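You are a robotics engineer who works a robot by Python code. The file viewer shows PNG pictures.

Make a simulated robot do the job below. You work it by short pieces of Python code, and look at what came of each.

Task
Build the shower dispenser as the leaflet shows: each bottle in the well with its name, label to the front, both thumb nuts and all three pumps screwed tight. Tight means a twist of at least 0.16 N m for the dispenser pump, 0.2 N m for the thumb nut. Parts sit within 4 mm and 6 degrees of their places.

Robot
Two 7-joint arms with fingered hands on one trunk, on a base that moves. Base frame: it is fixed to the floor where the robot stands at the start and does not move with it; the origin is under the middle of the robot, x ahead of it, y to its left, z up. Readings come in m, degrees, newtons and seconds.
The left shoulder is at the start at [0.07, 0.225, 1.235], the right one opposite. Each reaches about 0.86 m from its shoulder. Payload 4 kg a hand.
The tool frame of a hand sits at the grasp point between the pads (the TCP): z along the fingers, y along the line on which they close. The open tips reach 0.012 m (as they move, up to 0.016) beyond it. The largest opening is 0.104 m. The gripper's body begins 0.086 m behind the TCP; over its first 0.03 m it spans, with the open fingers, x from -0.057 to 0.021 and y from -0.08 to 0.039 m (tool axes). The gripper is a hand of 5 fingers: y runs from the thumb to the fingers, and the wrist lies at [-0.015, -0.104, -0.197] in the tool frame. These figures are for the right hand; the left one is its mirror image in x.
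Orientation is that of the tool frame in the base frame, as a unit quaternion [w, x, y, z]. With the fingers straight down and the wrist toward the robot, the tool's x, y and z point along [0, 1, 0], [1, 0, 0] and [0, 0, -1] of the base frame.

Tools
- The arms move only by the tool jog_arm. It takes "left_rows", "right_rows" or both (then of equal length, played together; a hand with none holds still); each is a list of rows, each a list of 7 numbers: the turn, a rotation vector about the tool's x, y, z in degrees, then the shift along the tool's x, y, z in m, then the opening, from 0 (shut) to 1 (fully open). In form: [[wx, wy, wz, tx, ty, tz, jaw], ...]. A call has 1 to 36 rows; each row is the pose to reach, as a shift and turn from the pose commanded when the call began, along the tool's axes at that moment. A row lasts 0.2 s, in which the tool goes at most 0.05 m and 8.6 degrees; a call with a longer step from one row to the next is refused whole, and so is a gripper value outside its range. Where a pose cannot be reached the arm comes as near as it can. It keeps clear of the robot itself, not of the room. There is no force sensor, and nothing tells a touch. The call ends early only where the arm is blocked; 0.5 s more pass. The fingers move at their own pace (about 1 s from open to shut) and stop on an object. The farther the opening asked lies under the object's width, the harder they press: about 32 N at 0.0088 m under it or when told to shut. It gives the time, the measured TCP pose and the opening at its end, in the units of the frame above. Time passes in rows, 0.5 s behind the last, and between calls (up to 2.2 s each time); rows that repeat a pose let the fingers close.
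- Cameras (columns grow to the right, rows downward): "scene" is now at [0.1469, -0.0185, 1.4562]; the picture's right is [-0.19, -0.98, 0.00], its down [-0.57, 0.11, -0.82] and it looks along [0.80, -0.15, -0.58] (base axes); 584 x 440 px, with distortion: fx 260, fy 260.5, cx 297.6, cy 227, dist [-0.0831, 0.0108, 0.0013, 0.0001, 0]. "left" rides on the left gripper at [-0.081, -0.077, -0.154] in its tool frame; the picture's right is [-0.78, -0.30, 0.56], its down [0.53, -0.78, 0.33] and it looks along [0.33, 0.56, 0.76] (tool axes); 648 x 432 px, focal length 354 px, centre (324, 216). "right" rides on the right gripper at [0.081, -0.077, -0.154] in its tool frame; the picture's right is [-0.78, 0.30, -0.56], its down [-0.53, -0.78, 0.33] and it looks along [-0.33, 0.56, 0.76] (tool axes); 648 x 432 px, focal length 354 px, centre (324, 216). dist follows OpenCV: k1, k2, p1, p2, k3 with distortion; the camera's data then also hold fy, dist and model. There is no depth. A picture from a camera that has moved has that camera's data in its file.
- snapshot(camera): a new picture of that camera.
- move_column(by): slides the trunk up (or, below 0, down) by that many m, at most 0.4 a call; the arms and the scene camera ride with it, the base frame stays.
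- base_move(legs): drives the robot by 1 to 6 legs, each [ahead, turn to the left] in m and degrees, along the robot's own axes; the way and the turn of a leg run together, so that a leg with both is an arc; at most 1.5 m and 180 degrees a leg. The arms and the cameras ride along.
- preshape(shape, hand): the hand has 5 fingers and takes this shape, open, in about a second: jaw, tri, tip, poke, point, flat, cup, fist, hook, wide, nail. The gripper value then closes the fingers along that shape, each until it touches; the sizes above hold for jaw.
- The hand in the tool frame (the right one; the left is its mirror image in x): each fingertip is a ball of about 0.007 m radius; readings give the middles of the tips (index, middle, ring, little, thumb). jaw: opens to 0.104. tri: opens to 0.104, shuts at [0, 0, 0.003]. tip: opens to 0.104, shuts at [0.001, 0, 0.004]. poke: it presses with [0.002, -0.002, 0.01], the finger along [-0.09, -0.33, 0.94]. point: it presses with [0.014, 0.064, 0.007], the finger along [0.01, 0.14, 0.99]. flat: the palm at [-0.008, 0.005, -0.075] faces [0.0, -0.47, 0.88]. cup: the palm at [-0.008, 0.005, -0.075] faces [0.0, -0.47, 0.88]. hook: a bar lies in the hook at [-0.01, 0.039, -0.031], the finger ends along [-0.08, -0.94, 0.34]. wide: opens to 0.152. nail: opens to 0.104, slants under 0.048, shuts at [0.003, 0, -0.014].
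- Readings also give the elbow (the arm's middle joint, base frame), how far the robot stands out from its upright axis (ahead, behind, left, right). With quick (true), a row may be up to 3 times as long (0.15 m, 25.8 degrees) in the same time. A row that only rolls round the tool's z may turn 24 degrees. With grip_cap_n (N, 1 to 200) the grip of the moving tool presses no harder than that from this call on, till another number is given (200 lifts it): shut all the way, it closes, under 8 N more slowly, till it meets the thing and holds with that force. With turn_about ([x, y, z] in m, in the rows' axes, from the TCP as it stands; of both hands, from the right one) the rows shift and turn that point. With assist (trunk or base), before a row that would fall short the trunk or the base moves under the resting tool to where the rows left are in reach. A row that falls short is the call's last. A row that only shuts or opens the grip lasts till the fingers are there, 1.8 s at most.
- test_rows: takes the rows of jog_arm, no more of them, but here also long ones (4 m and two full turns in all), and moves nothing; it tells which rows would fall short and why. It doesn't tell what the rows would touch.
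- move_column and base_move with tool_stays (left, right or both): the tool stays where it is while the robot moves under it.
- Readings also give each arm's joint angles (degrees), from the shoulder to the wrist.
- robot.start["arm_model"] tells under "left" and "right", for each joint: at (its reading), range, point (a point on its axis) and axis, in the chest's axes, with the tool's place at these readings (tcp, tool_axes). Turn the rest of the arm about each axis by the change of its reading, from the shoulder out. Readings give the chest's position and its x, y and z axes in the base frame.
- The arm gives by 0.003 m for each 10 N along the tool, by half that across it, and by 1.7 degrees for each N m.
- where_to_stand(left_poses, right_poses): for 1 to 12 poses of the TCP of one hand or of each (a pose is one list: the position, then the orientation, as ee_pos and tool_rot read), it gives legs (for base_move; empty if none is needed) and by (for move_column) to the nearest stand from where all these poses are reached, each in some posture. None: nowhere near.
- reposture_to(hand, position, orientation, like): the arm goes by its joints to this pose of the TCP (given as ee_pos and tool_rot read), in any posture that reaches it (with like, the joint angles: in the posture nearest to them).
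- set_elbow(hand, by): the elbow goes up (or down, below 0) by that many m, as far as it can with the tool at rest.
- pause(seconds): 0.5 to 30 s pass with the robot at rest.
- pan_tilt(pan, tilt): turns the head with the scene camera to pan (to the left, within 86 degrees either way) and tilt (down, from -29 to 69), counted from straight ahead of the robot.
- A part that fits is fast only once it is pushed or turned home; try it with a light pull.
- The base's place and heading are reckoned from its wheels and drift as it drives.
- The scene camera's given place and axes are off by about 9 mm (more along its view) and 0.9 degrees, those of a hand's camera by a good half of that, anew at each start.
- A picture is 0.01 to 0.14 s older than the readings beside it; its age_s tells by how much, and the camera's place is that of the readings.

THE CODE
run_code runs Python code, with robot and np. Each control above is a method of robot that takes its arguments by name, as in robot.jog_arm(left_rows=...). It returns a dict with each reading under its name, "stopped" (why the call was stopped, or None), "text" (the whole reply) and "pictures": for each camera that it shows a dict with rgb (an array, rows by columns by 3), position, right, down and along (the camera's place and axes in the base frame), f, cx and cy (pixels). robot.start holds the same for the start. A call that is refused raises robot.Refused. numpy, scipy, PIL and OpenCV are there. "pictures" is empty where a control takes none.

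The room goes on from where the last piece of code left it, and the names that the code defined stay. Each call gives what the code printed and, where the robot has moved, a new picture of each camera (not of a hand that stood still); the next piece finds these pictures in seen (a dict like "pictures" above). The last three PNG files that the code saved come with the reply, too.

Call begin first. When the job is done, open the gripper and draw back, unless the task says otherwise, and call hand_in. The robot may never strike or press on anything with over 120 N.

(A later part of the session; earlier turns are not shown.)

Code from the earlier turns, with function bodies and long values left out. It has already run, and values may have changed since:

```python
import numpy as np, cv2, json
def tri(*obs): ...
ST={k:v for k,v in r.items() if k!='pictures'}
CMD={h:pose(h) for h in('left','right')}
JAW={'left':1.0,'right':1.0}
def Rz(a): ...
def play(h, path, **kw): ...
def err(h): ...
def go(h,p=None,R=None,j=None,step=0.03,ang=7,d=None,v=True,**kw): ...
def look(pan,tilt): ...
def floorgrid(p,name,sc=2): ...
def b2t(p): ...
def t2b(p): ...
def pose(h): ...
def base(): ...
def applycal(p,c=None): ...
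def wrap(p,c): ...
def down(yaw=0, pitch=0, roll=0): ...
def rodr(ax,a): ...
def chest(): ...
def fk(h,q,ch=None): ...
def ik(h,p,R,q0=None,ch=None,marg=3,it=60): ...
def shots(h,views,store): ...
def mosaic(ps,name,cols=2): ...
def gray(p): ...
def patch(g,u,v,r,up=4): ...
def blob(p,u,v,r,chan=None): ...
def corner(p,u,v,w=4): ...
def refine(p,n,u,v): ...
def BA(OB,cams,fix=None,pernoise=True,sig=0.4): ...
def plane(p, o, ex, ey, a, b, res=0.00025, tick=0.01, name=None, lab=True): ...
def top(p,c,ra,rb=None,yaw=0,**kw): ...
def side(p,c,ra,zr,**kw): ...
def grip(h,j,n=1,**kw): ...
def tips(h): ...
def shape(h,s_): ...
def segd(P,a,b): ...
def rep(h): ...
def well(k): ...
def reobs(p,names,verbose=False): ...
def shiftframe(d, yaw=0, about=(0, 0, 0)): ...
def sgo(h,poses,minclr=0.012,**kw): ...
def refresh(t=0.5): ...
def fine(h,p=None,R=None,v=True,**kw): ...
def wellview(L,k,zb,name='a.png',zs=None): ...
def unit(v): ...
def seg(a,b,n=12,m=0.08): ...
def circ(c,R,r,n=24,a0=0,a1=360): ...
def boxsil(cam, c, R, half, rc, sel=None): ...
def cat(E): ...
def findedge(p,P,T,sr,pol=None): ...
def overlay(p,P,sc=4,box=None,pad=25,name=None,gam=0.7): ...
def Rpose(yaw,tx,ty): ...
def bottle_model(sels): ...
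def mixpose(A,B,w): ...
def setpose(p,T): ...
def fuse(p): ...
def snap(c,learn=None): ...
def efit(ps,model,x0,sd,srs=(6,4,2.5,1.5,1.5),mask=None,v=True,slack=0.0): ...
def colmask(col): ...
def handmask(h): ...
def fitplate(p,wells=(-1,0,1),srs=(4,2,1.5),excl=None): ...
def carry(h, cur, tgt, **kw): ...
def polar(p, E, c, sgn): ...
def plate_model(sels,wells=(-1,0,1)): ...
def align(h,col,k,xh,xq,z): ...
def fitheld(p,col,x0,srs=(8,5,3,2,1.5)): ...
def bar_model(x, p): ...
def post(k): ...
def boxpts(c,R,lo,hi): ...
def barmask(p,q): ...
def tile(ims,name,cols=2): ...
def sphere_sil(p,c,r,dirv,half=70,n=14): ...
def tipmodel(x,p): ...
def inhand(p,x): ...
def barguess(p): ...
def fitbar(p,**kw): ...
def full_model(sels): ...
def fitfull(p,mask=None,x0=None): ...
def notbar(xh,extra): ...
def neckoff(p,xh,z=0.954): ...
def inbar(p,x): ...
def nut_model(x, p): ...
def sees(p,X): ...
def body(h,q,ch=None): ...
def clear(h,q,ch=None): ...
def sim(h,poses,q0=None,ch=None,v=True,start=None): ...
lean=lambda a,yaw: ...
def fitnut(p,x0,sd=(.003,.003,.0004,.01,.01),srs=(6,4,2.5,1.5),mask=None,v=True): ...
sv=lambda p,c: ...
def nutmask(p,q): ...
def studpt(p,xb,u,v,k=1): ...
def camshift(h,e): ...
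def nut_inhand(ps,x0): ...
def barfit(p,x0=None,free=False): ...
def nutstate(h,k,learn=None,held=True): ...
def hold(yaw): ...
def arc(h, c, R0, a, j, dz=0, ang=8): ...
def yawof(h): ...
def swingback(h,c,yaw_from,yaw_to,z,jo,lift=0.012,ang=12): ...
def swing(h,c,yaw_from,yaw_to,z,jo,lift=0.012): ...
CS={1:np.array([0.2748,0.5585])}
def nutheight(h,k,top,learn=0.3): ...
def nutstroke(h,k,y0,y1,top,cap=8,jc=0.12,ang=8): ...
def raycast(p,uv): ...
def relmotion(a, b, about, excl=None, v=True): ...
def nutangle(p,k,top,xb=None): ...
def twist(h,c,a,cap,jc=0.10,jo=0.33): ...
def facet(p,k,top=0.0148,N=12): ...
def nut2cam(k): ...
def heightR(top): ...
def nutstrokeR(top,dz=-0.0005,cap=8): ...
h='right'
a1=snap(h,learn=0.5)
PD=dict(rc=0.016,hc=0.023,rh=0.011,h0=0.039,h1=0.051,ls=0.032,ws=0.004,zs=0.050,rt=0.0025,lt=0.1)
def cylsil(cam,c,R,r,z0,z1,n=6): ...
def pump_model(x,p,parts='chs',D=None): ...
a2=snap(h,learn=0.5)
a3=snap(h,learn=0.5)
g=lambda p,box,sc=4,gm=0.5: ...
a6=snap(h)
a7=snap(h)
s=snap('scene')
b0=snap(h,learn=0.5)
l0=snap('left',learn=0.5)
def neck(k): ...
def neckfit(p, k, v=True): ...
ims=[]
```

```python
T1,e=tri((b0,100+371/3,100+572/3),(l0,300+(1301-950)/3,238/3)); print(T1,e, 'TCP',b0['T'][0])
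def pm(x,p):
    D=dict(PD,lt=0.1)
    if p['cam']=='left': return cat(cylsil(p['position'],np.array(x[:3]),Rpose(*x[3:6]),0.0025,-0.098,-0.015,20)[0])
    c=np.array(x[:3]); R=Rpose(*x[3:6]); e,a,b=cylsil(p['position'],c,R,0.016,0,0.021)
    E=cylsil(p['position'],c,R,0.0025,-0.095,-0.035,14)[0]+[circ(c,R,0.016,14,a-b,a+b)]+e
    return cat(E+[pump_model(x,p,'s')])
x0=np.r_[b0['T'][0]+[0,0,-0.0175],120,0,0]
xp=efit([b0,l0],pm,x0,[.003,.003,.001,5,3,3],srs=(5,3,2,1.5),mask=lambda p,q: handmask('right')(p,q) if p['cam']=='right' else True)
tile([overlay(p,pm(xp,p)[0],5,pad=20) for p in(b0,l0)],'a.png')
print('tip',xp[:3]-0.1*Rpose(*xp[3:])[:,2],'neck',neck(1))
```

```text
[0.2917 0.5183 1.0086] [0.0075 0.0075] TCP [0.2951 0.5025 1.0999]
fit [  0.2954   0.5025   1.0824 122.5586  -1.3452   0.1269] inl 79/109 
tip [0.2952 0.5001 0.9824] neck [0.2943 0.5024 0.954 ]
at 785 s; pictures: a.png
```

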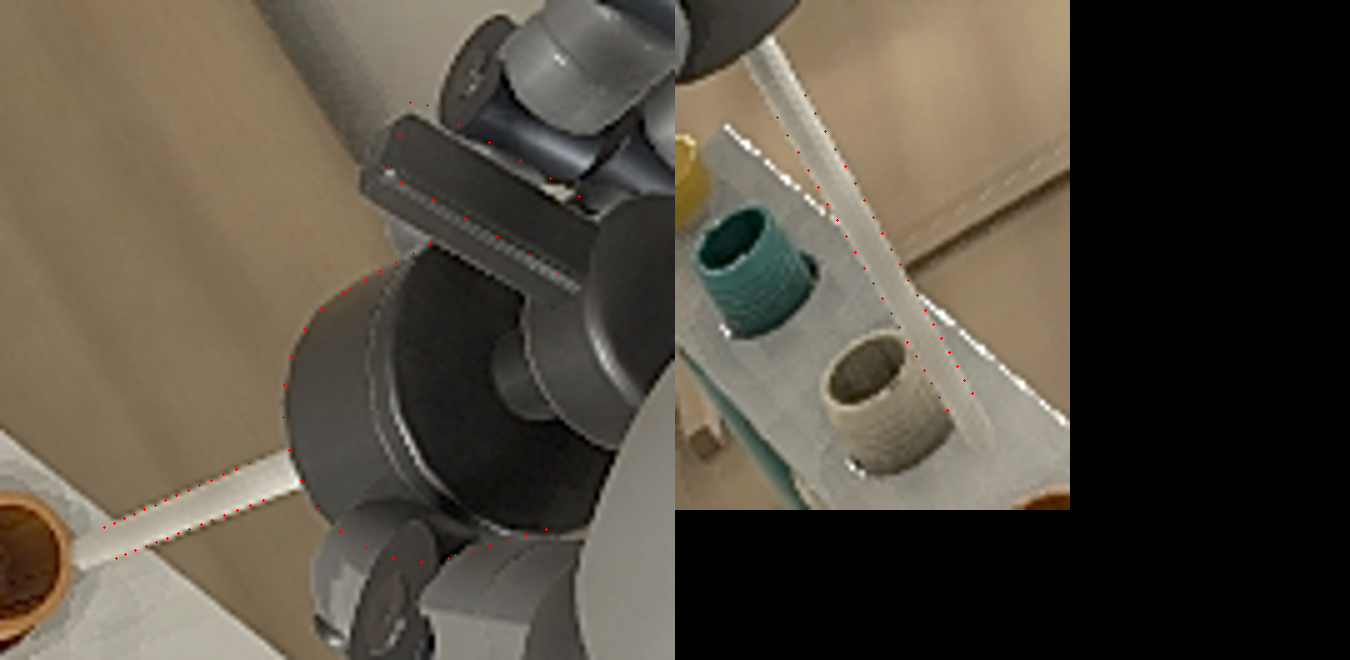

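```python
N1=np.array([0.2940,0.5032])
cur=(xp[:3],Rpose(*xp[3:])); tgt=(np.r_[N1,1.07],Rz(xp[3]))
carry(h,cur,tgt,step=0.006)
b1=snap(h); l1=snap('left')
go(h,d=[0,0,-0.025],step=0.006)
b2=snap(h,learn=0.5); l2=snap('left')
tile([g(b1,(170,210,370,370),4,0.6),g(l1,(340,0,540,160),4,0.6),g(b2,(170,210,370,370),4,0.6),g(l2,(340,0,540,160),4,0.6)],'a.png')
```

```text
right p [0.2939 0.5035 1.0871] err mm [ 0.2  0.7 -0.4] deg [ 0.   0.1 -0.2] w 0.025 J [ 55.   9. -79.  98.  27. -75.  56.] elb [0.16 0.13 1.25] clr [101. 168. 217. 150.]
right p [0.295  0.5016 1.0624] err mm [ 1.4 -1.2 -0.1] deg [-0.1  0.1  0. ] w 0.025 J [ 53.   9. -80.  95.  24. -72.  56.] elb [0.15 0.13 1.24] clr [ 97. 168. 220. 125.]
at 788 s; pictures: scene, right, a.png
```

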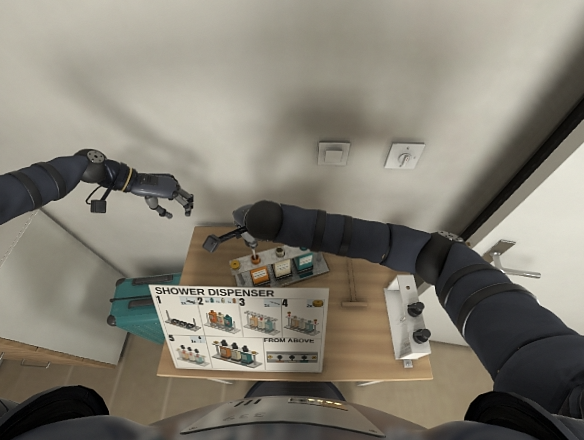

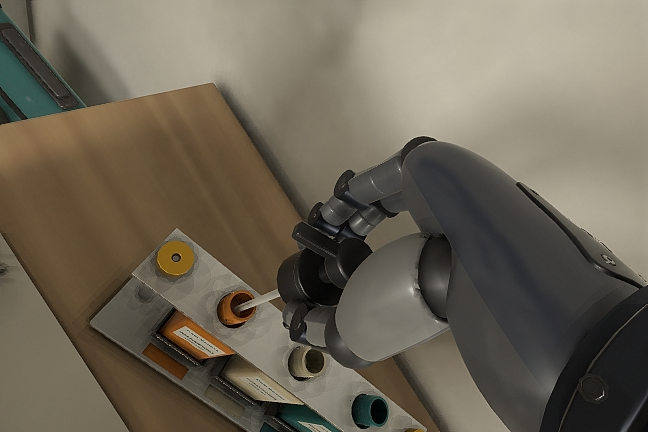

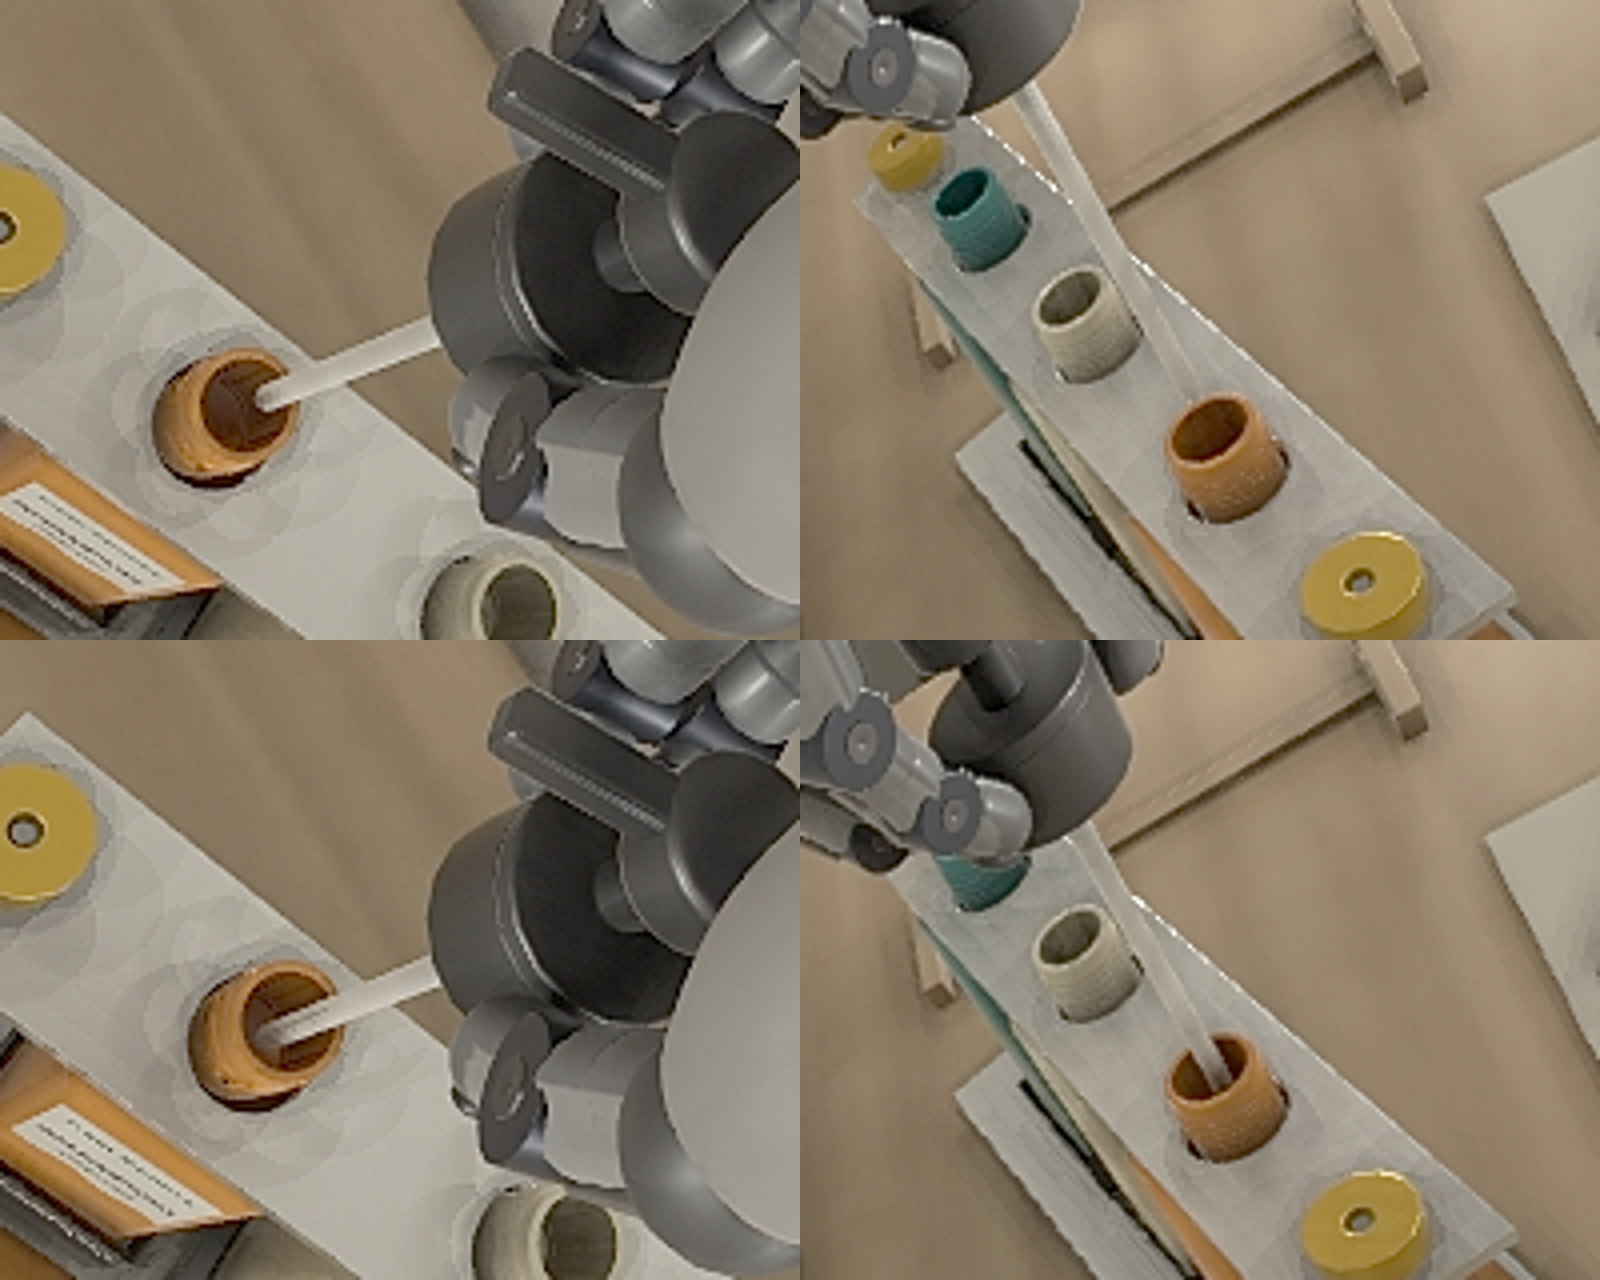

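```python
go(h,d=[0,0,-0.078],step=0.012)
b3=snap(h,learn=0.5); l3=snap('left')
tile([g(b3,(200,190,400,370),4,0.6),g(l3,(350,0,550,180),4,0.6)],'a.png')
sim(h,[(np.r_[N1,0.96],down(y)) for y in (30,50,70,90,100,110,120,130)]);
print()
sim(h,[(np.r_[N1,0.96],down(y)) for y in (30,0,-15,-30,-45,-60)]);
```

```text
right p [0.2954 0.5019 0.9821] err mm [ 1.1 -0.6 -2. ] deg [ 0.  -0.1  0. ] w 0.0256 J [ 48.   8. -84.  86.  18. -62.  56.] elb [0.13 0.14 1.21] clr [ 64. 168. 238.  56.]
[0.294 0.503 0.96 ] q [ 46.   6. -85.  82.  17. -60.  56.] e 0.0000 elb [0.13 0.14 1.21] leaf/wall/door/asm [ 40. 169. 248.  37.]
[0.294 0.503 0.96 ] q [ 52.   9. -90.  80.  33. -46.  35.] e 0.0000 elb [0.15 0.13 1.23] leaf/wall/door/asm [ 39. 167. 223.  38.]
[0.294 0.503 0.96 ] q [ 60.   9. -98.  75.  60. -35.   4.] e 0.0001 elb [0.17 0.13 1.26] leaf/wall/door/asm [ 39. 165. 212.  38.]
[0.294 0.503 0.96 ] q [ 61.   6. -96.  66.  90. -38. -39.] e 0.0000 elb [0.17 0.14 1.27] leaf/wall/door/asm [ 44. 166. 213.  38.]
[0.294 0.503 0.96 ] q [ 60.   4. -93.  60.  98. -45. -57.] e 0.0000 elb [0.17 0.16 1.27] leaf/wall/door/asm [ 58. 152. 230.  38.]
[0.294 0.503 0.96 ] q [ 60.   1. -91.  53. 103. -53. -71.] e 0.0000 elb [0.17 0.18 1.27] leaf/wall/door/asm [ 70. 135. 245.  38.]
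[0.294 0.503 0.96 ] q [ 60.  -4. -90.  45. 106. -61. -84.] e 0.0000 elb [0.17 0.2  1.27] leaf/wall/door/asm [ 85. 120. 266.  38.]
[0.294 0.503 0.96 ] q [ 60.  -9. -89.  34. 107. -69. -97.] e 0.0000 elb [0.17 0.23 1.27] leaf/wall/door/asm [ 92. 107. 292.  38.]

[0.294 0.503 0.96 ] q [ 46.   6. -85.  82.  17. -60.  56.] e 0.0000 elb [0.13 0.14 1.21] leaf/wall/door/asm [ 40. 169. 248.  37.]
[0.294 0.503 0.96 ] q [ 41.  -2. -80.  77.   3. -80.  80.] e 0.0000 elb [0.1  0.19 1.19] leaf/wall/door/asm [ 40. 166. 260.  37.]
[0.294 0.503 0.96 ] q [ 39.  -7. -78.  71.  -1. -88.  90.] e 0.0000 elb [0.09 0.22 1.18] leaf/wall/door/asm [ 39. 168. 316.  37.]
[0.294 0.503 0.96 ] q [ 38. -13. -74.  63.  -3. -95. 100.] e 0.0000 elb [0.08 0.25 1.19] leaf/wall/door/asm [ 40. 169. 347.  33.]
[0.294 0.503 0.96 ] q [ 38. -20. -70.  54.  -5. -99. 110.] e 0.0000 elb [0.08 0.29 1.2 ] leaf/wall/door/asm [ 44. 173. 380.  27.]
[0.294 0.503 0.96 ] q [  54.  -20.  -95.   48.   33. -100.  136.] e 0.0142 elb [0.12 0.29 1.24] leaf/wall/door/asm [ 53. 176. 375.  21.]
at 790 s; pictures: scene, right, a.png
```

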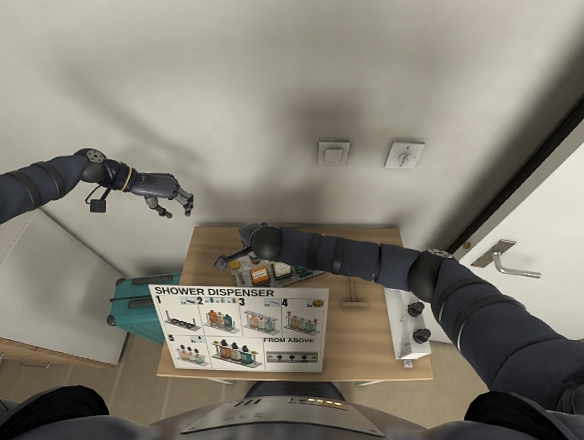

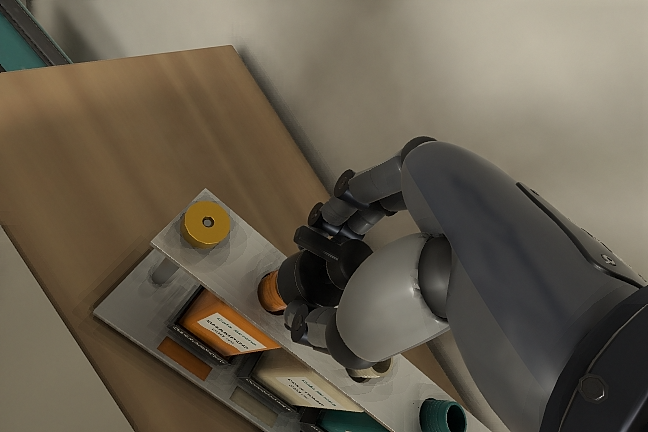

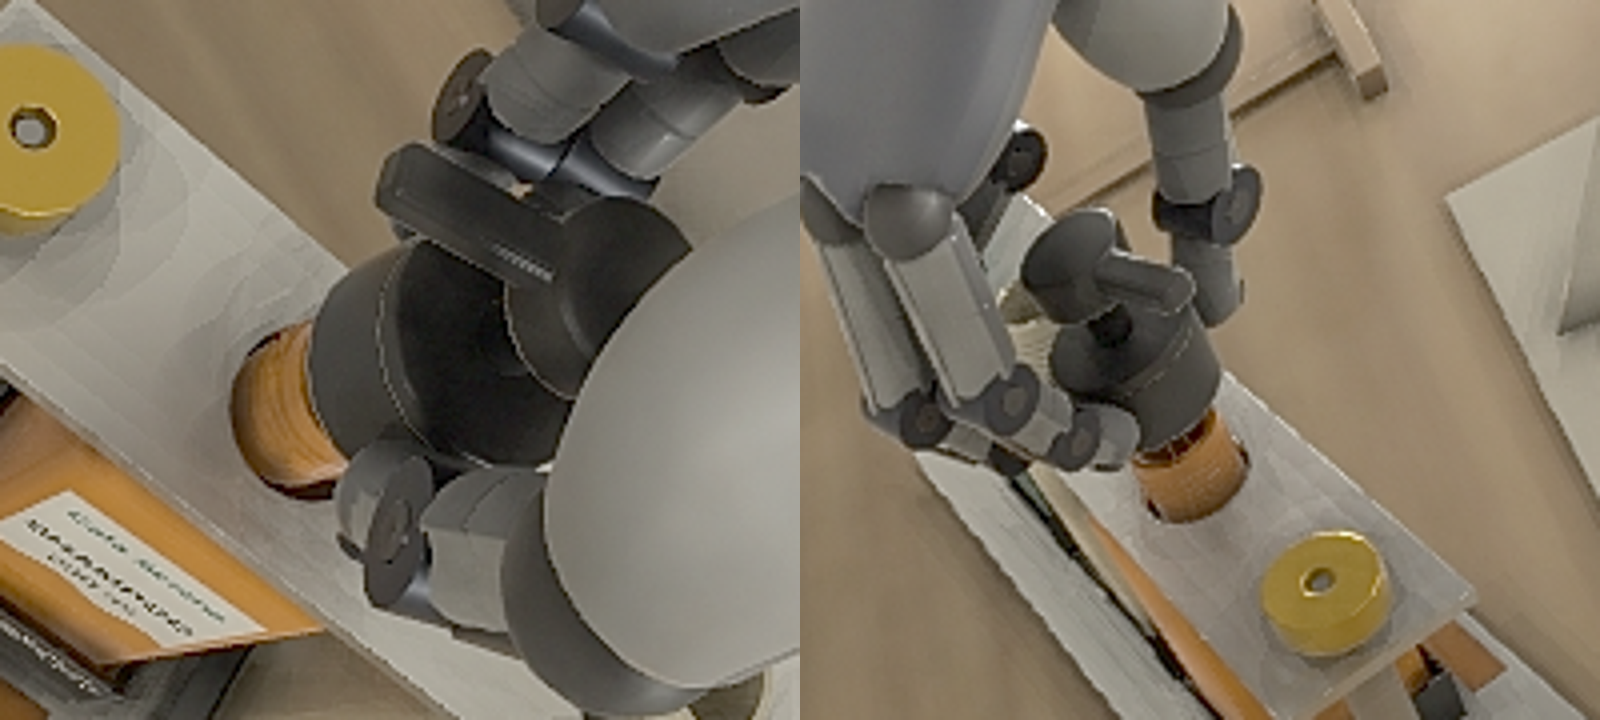

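```python
SEL={}
def pump2(x,p,parts='chs',D=None,sel=SEL):
    D=D or PD; c=np.array(x[:3]); R=Rpose(*x[3:6]); E=[]; cam=p['position']
    if 'c' in parts:
        e,a,b=cylsil(cam,c,R,D['rc'],0,D['hc']); E+=e
        E.append(circ(c,R,D['rc'],16,a-b,a+b))
    if 'C' in parts:
        e,a,b=cylsil(cam,c,R,D['rc'],0,D['hc']); E.append(circ(c+R[:,2]*D['hc'],R,D['rc'],16,a+b,a-b+360))
    if 'h' in parts:
        e,a,b=cylsil(cam,c,R,D['rh'],D['h0'],D['h1'],3); E+=e
        E.append(circ(c+R[:,2]*D['h1'],R,D['rh'],14,a+b,a-b+360)); E.append(circ(c+R[:,2]*D['h0'],R,D['rh'],10,a-b,a+b))
    if 's' in parts:
        e,sel[p['id']]=boxsil(cam,c+R@[(D['ls']+0.012)/2,0,D['zs']],R,((D['ls']-0.012)/2,D['ws'],D['hs']),0.0015,sel.get(p['id']))
        P,T=cat(e); k=((P-c)@R[:,0])>0.0145; E.append((P[k],T[k]))
    if 't' in parts:
        E+=cylsil(cam,c,R,D['rt'],-D['lt'],-0.03,12)[0]
    return cat(E)
PD.update(hc=0.021,zs=0.0465,hs=0.003)
ims=[overlay(p,pump2([0.2265,0.0545,0.909,90,0,0],p,'cChs')[0],7,pad=10,gam=0.5) for p in(a1,a2,a3)]
tile(ims,'a.png',3)
```

```text
at 790 s; pictures: a.png
```

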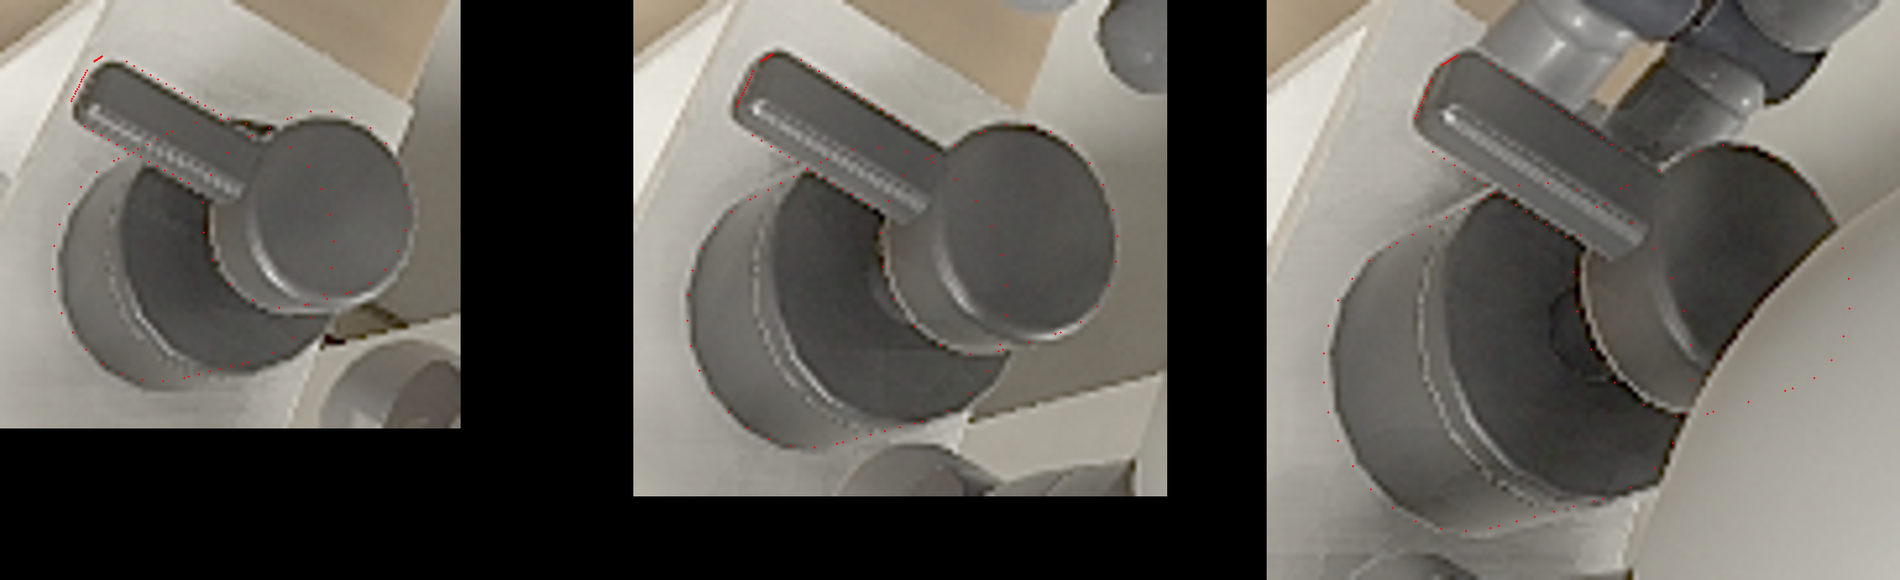

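```python
hmR=handmask('right')
def fitpump(ps,x0,srs=(4,2.5,1.5,1.5),sd=(.003,.003,.003,6,3,3),slack=0.0005,parts='chs',v=True):
    m=lambda x,p: pump2(x,p,parts)
    return efit(ps,m,x0,list(sd),srs=srs,mask=lambda p,q: handmask(p['cam'])(p,q),slack=slack if len(ps)>1 else 0,v=v)
xq=fitpump([b3,l3],np.r_[b3['T'][0]+[0,0,-0.0175],126,0,0])
ims=[overlay(p,pump2(xq,p)[0],6,pad=15,gam=0.5) for p in(b3,l3)]
play(h,arc(h,N1,CMD[h][1],200-xq[3],JAW[h],ang=5)); rep(h)
b4=snap(h,learn=0.5); l4=snap('left')
xq=fitpump([b4,l4],np.r_[b4['T'][0]+[0,0,-0.0175],200,0,0])
ims+=[overlay(p,pump2(xq,p)[0],6,pad=15,gam=0.5) for p in(b4,l4)]
tile(ims,'a.png')
```

```text
fit [  0.2945   0.503    0.9643 126.0789   1.0288   0.872 ] inl 127/228 slack 0.4
right p [0.2954 0.5042 0.983 ] err mm [ 0.6  0.6 -0.3] deg [-0.   0.   0.1] w 0.0254 J [ 60.   4. -88.  60.  98. -52. -60.] elb [0.17 0.16 1.27] clr [ 87. 141. 236.  54.]
fit [  0.2941   0.5053   0.9642 195.7134   0.2413   2.143 ] inl 96/228 slack 0.1
at 793 s; pictures: scene, right, a.png
```

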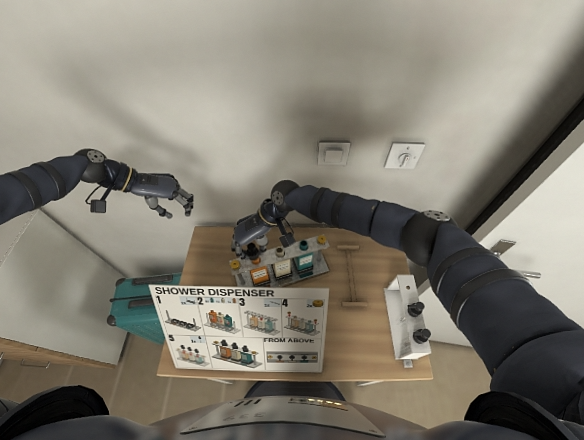

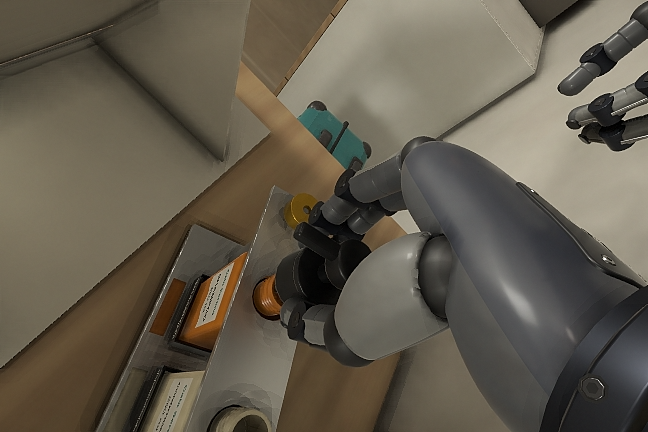

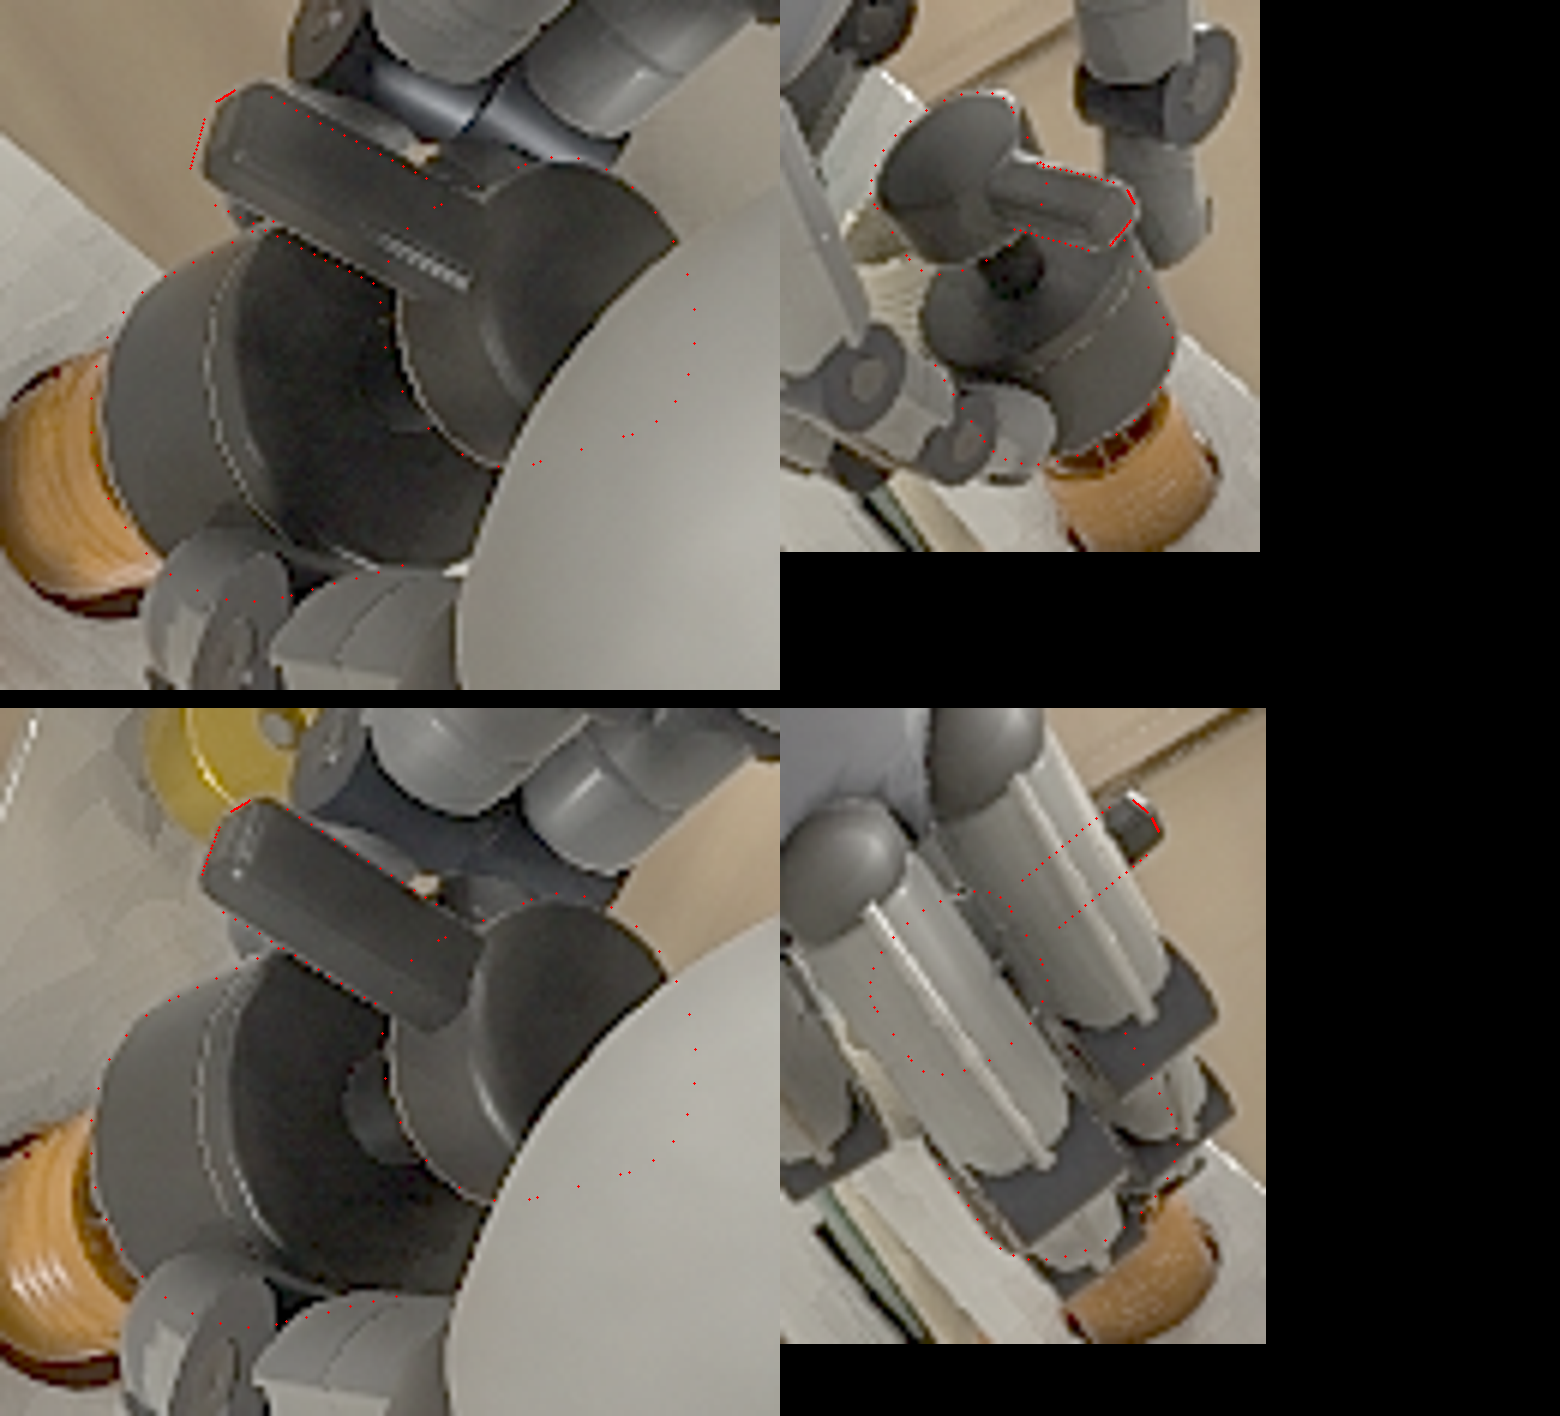

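```python
def neck_model(x,p,ro=0.0118):
    c=np.r_[x[:2],0.9]; e,a,b=cylsil(p['position'],c,np.eye(3),ro,0.036,0.053,8)
    return cat(e+[circ(np.r_[x[:2],0.954],np.eye(3),0.0092,12,a-50,a+50)])
xq=fitpump([b4],np.r_[b4['T'][0]+[0,0,-0.0185],197,0,0],sd=(.003,.003,.0005,6,2,2))
P=np.vstack([neck_model(neck(1),b4)[0],circ(np.r_[neck(1)[:2],0.933],np.eye(3),0.014,24)[0],circ(neck(0),np.eye(3),0.0092,24)[0],circ(np.r_[CS[1][:2] if isinstance(CS,dict) else CS[0][:2],0.9478],np.eye(3),0.013,24)[0],pump2(xq,b4)[0]])
overlay(b4,P,6,box=(190,180,380,432),gam=0.5,name='a.png')
print(CS); neckfit(b4,0)
```

```text
fit [  0.294    0.5046   0.9648 195.8195   0.1035   2.1176] inl 47/114 
{1: array([0.2743, 0.5581]), -1: array([0.3649, 0.3028])}
right 0 neck off mm [0.1 0. ]
at 793 s; pictures: a.png
```

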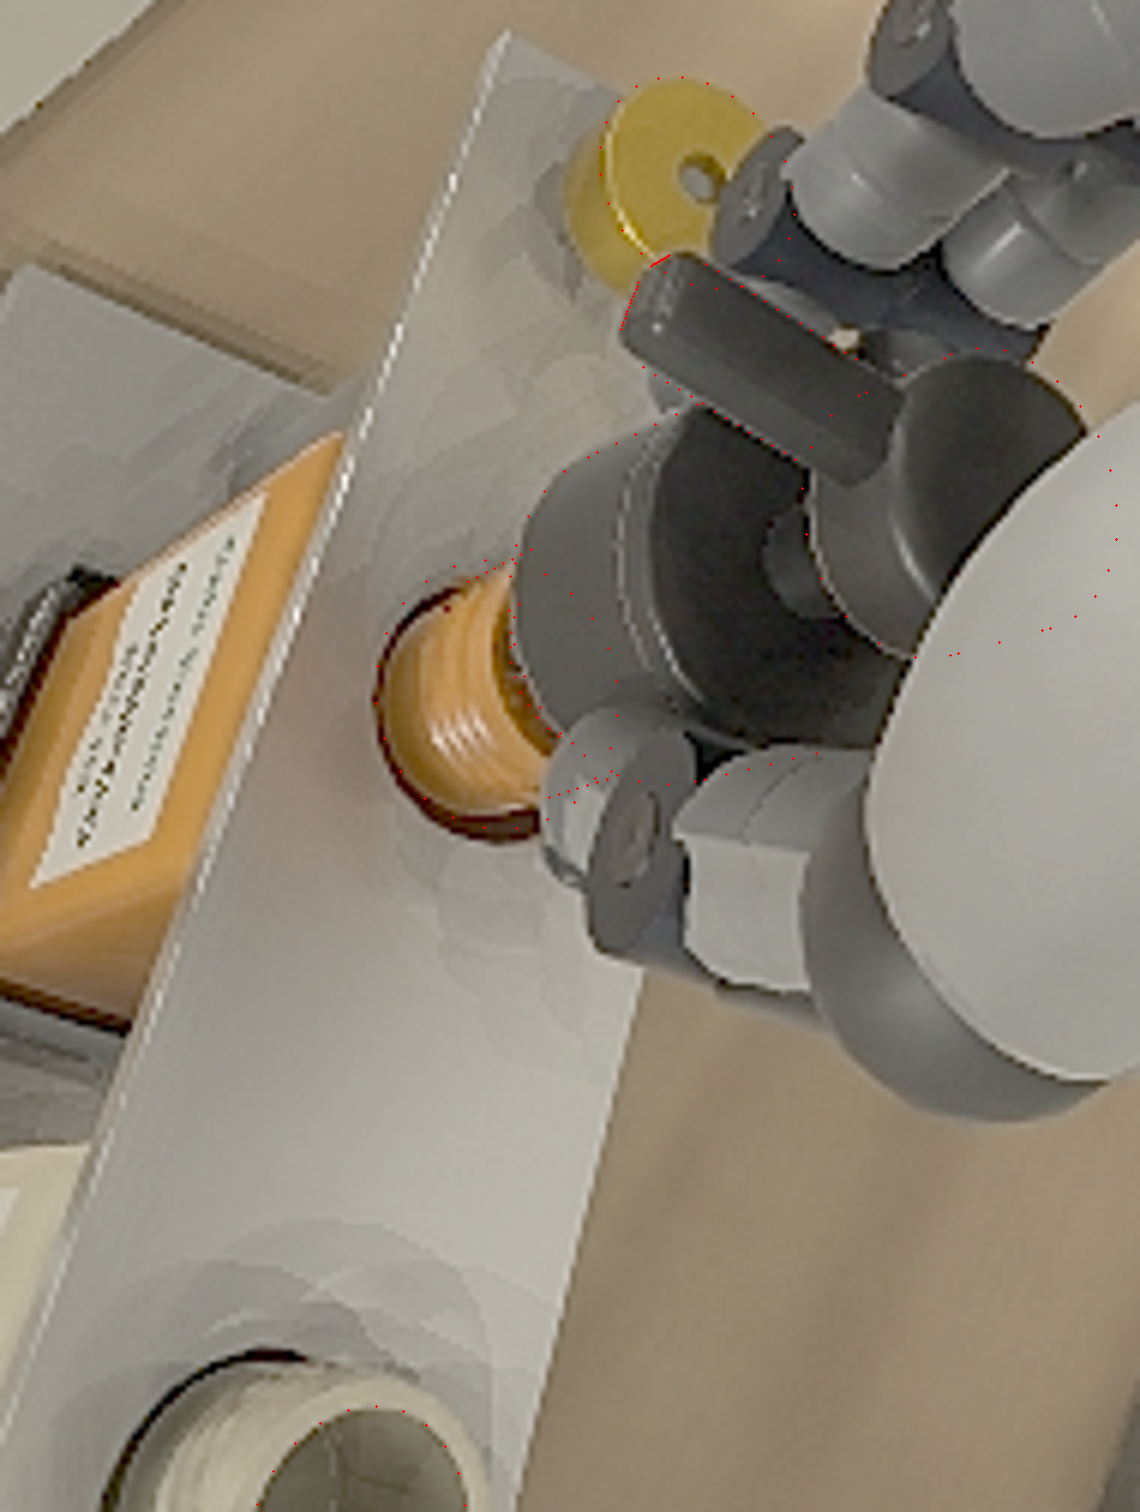

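```python
cur=(xq[:3],Rpose(xq[3],0.1,1.5)); tgt=(np.array([0.2941,0.5020,0.960]),Rz(200))
carry(h,cur,tgt,step=0.003)
b5=snap(h)
def held(p,x,ref):
    # move pose x (from picture ref) along with the hand to picture p
    D=p['T'][1]@ref['T'][1].T; c=p['T'][0]+D@(np.array(x[:3])-ref['T'][0]); R=D@Rpose(*x[3:6])
    z=R[:,2]; tx,ty=np.degrees(-z[1]),np.degrees(z[0]); R0=Rpose(0,tx,ty).T@R
    return np.r_[c,np.degrees(np.arctan2(R0[1,0],R0[0,0]))%360,tx,ty]
def flow(a,b,box=(275,215,375,305)):
    # image shift of the held pump between two pictures (px)
    ga,gb=[cv2.cvtColor(np.sqrt(x['rgb']/255.).astype(np.float32),cv2.COLOR_RGB2GRAY) for x in(a,b)]
    out=[]
    for (u,v) in[(299,231),(330,270),(300,272)]:
        f,st,_=cv2.calcOpticalFlowPyrLK((ga*255).astype(np.uint8),(gb*255).astype(np.uint8),np.float32([[[u,v]]]),None,winSize=(15,15),maxLevel=1); out.append(f[0,0]-[u,v])
    return np.round(out,1).ravel()
seq=[b5]
for dz in(0.005,0.004,0.003):
    go(h,d=[0,0,-dz],step=0.002,v=False); p=snap(h); print('collar z cmd %.4f'%(CMD[h][0][2]-0.0185),'flow',flow(seq[-1],p),'w',ST['right_width']); m=relmotion(seq[-1],p,CMD[h][0]); seq.append(p)
tile([g(p,(230,200,390,350),5,0.5) for p in seq],'a.png')
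```

```text
right p [0.2927 0.5024 0.9781] err mm [-2.2  0.7 -0.4] deg [-0.   0.1  0.2] w 0.0255 J [ 60.   3. -88.  59.  98. -54. -65.] elb [0.17 0.16 1.26] clr [ 85. 140. 240.  50.]
collar z cmd 0.9550 flow [0.3 1.5 0.5 0.3 0.4 0.2] w 0.0255
moved mm [ 0.94 -0.37 -6.37] deg [-0.504  0.522  0.455] n 198 med 0.50
collar z cmd 0.9510 flow [-0.3 -0.1  0.   0.2 -0.   0.1] w 0.0255
moved mm [-0.17  1.11 -4.03] deg [-0.277  0.204  0.082] n 168 med 0.32
collar z cmd 0.9480 flow [-0.8  0.6 -0.2 -0.4  0.2 -0.1] w 0.0246
moved mm [ 1.58 -0.08 -4.06] deg [-0.194  0.17  -0.066] n 185 med 0.30
at 796 s; pictures: scene, right, a.png
```

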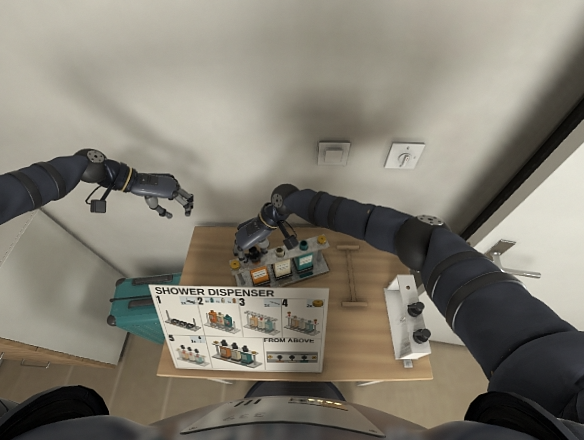

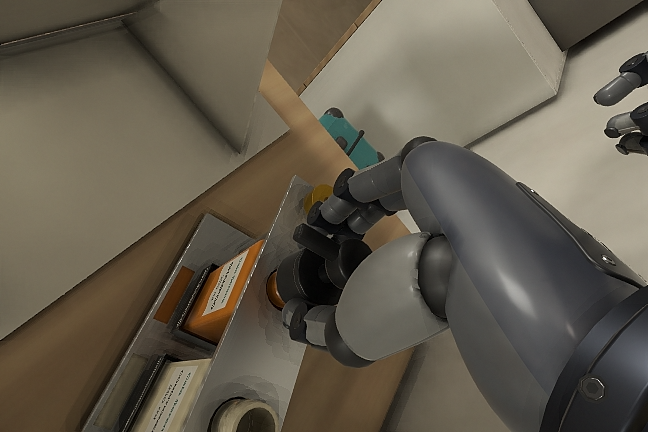

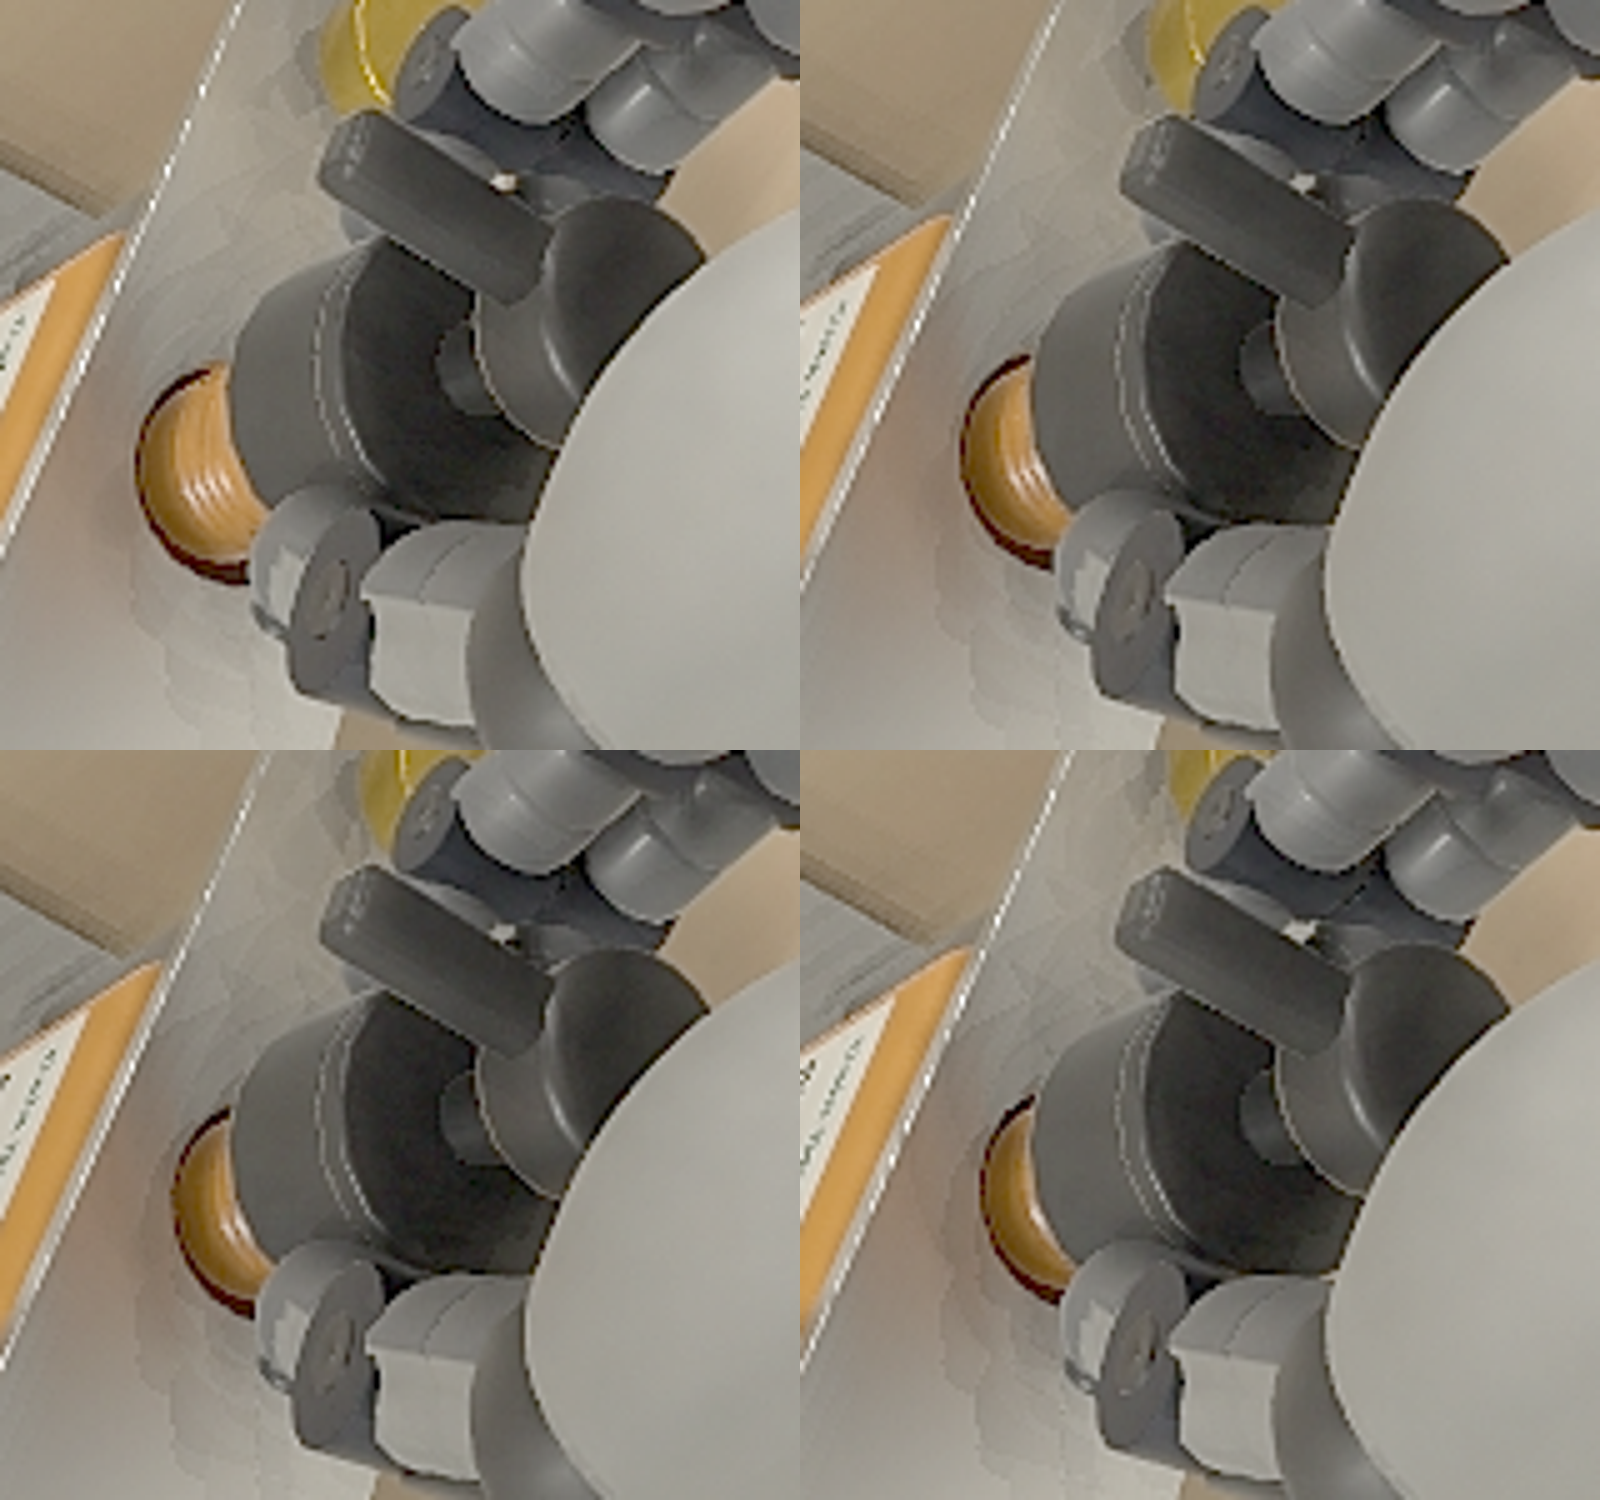

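```python
for dz in(0.002,0.002,0.002):
    go(h,d=[0,0,-dz],step=0.002,v=False); p=snap(h); print('collar z cmd %.4f'%(CMD[h][0][2]-0.0185),'read %.4f'%(pose(h)[0][2]-0.0185),'flow',flow(seq[-1],p),'w',ST['right_width'],tips(h)[[0,1,4],2]); m=relmotion(seq[-1],p,CMD[h][0]); seq.append(p)
tile([g(p,(230,200,390,350),5,0.5) for p in seq[-4:]],'a.png')
```

```text
collar z cmd 0.9460 read 0.9467 flow [-0.3 -0.2  0.2  0.  -0.2  0. ] w 0.0246 [0.003  0.0037 0.0031]
moved mm [ 0.8  -0.32 -2.73] deg [-0.076  0.164 -0.169] n 195 med 0.24
collar z cmd 0.9440 read 0.9431 flow [-0.1 -0.   0.1 -0.2 -0.1  0. ] w 0.0246 [0.003  0.0037 0.0031]
moved mm [ 0.37  0.15 -3.33] deg [-0.075  0.163 -0.167] n 194 med 0.24
collar z cmd 0.9420 read 0.9413 flow [-1.3 -3.1 -1.1 -0.6 -0.5 -2.6] w 0.0249 [0.0037 0.004  0.0029]
moved mm [-0.95  0.31 -1.52] deg [0.005 0.027 0.037] n 184 med 0.22
at 798 s; pictures: scene, right, a.png
```

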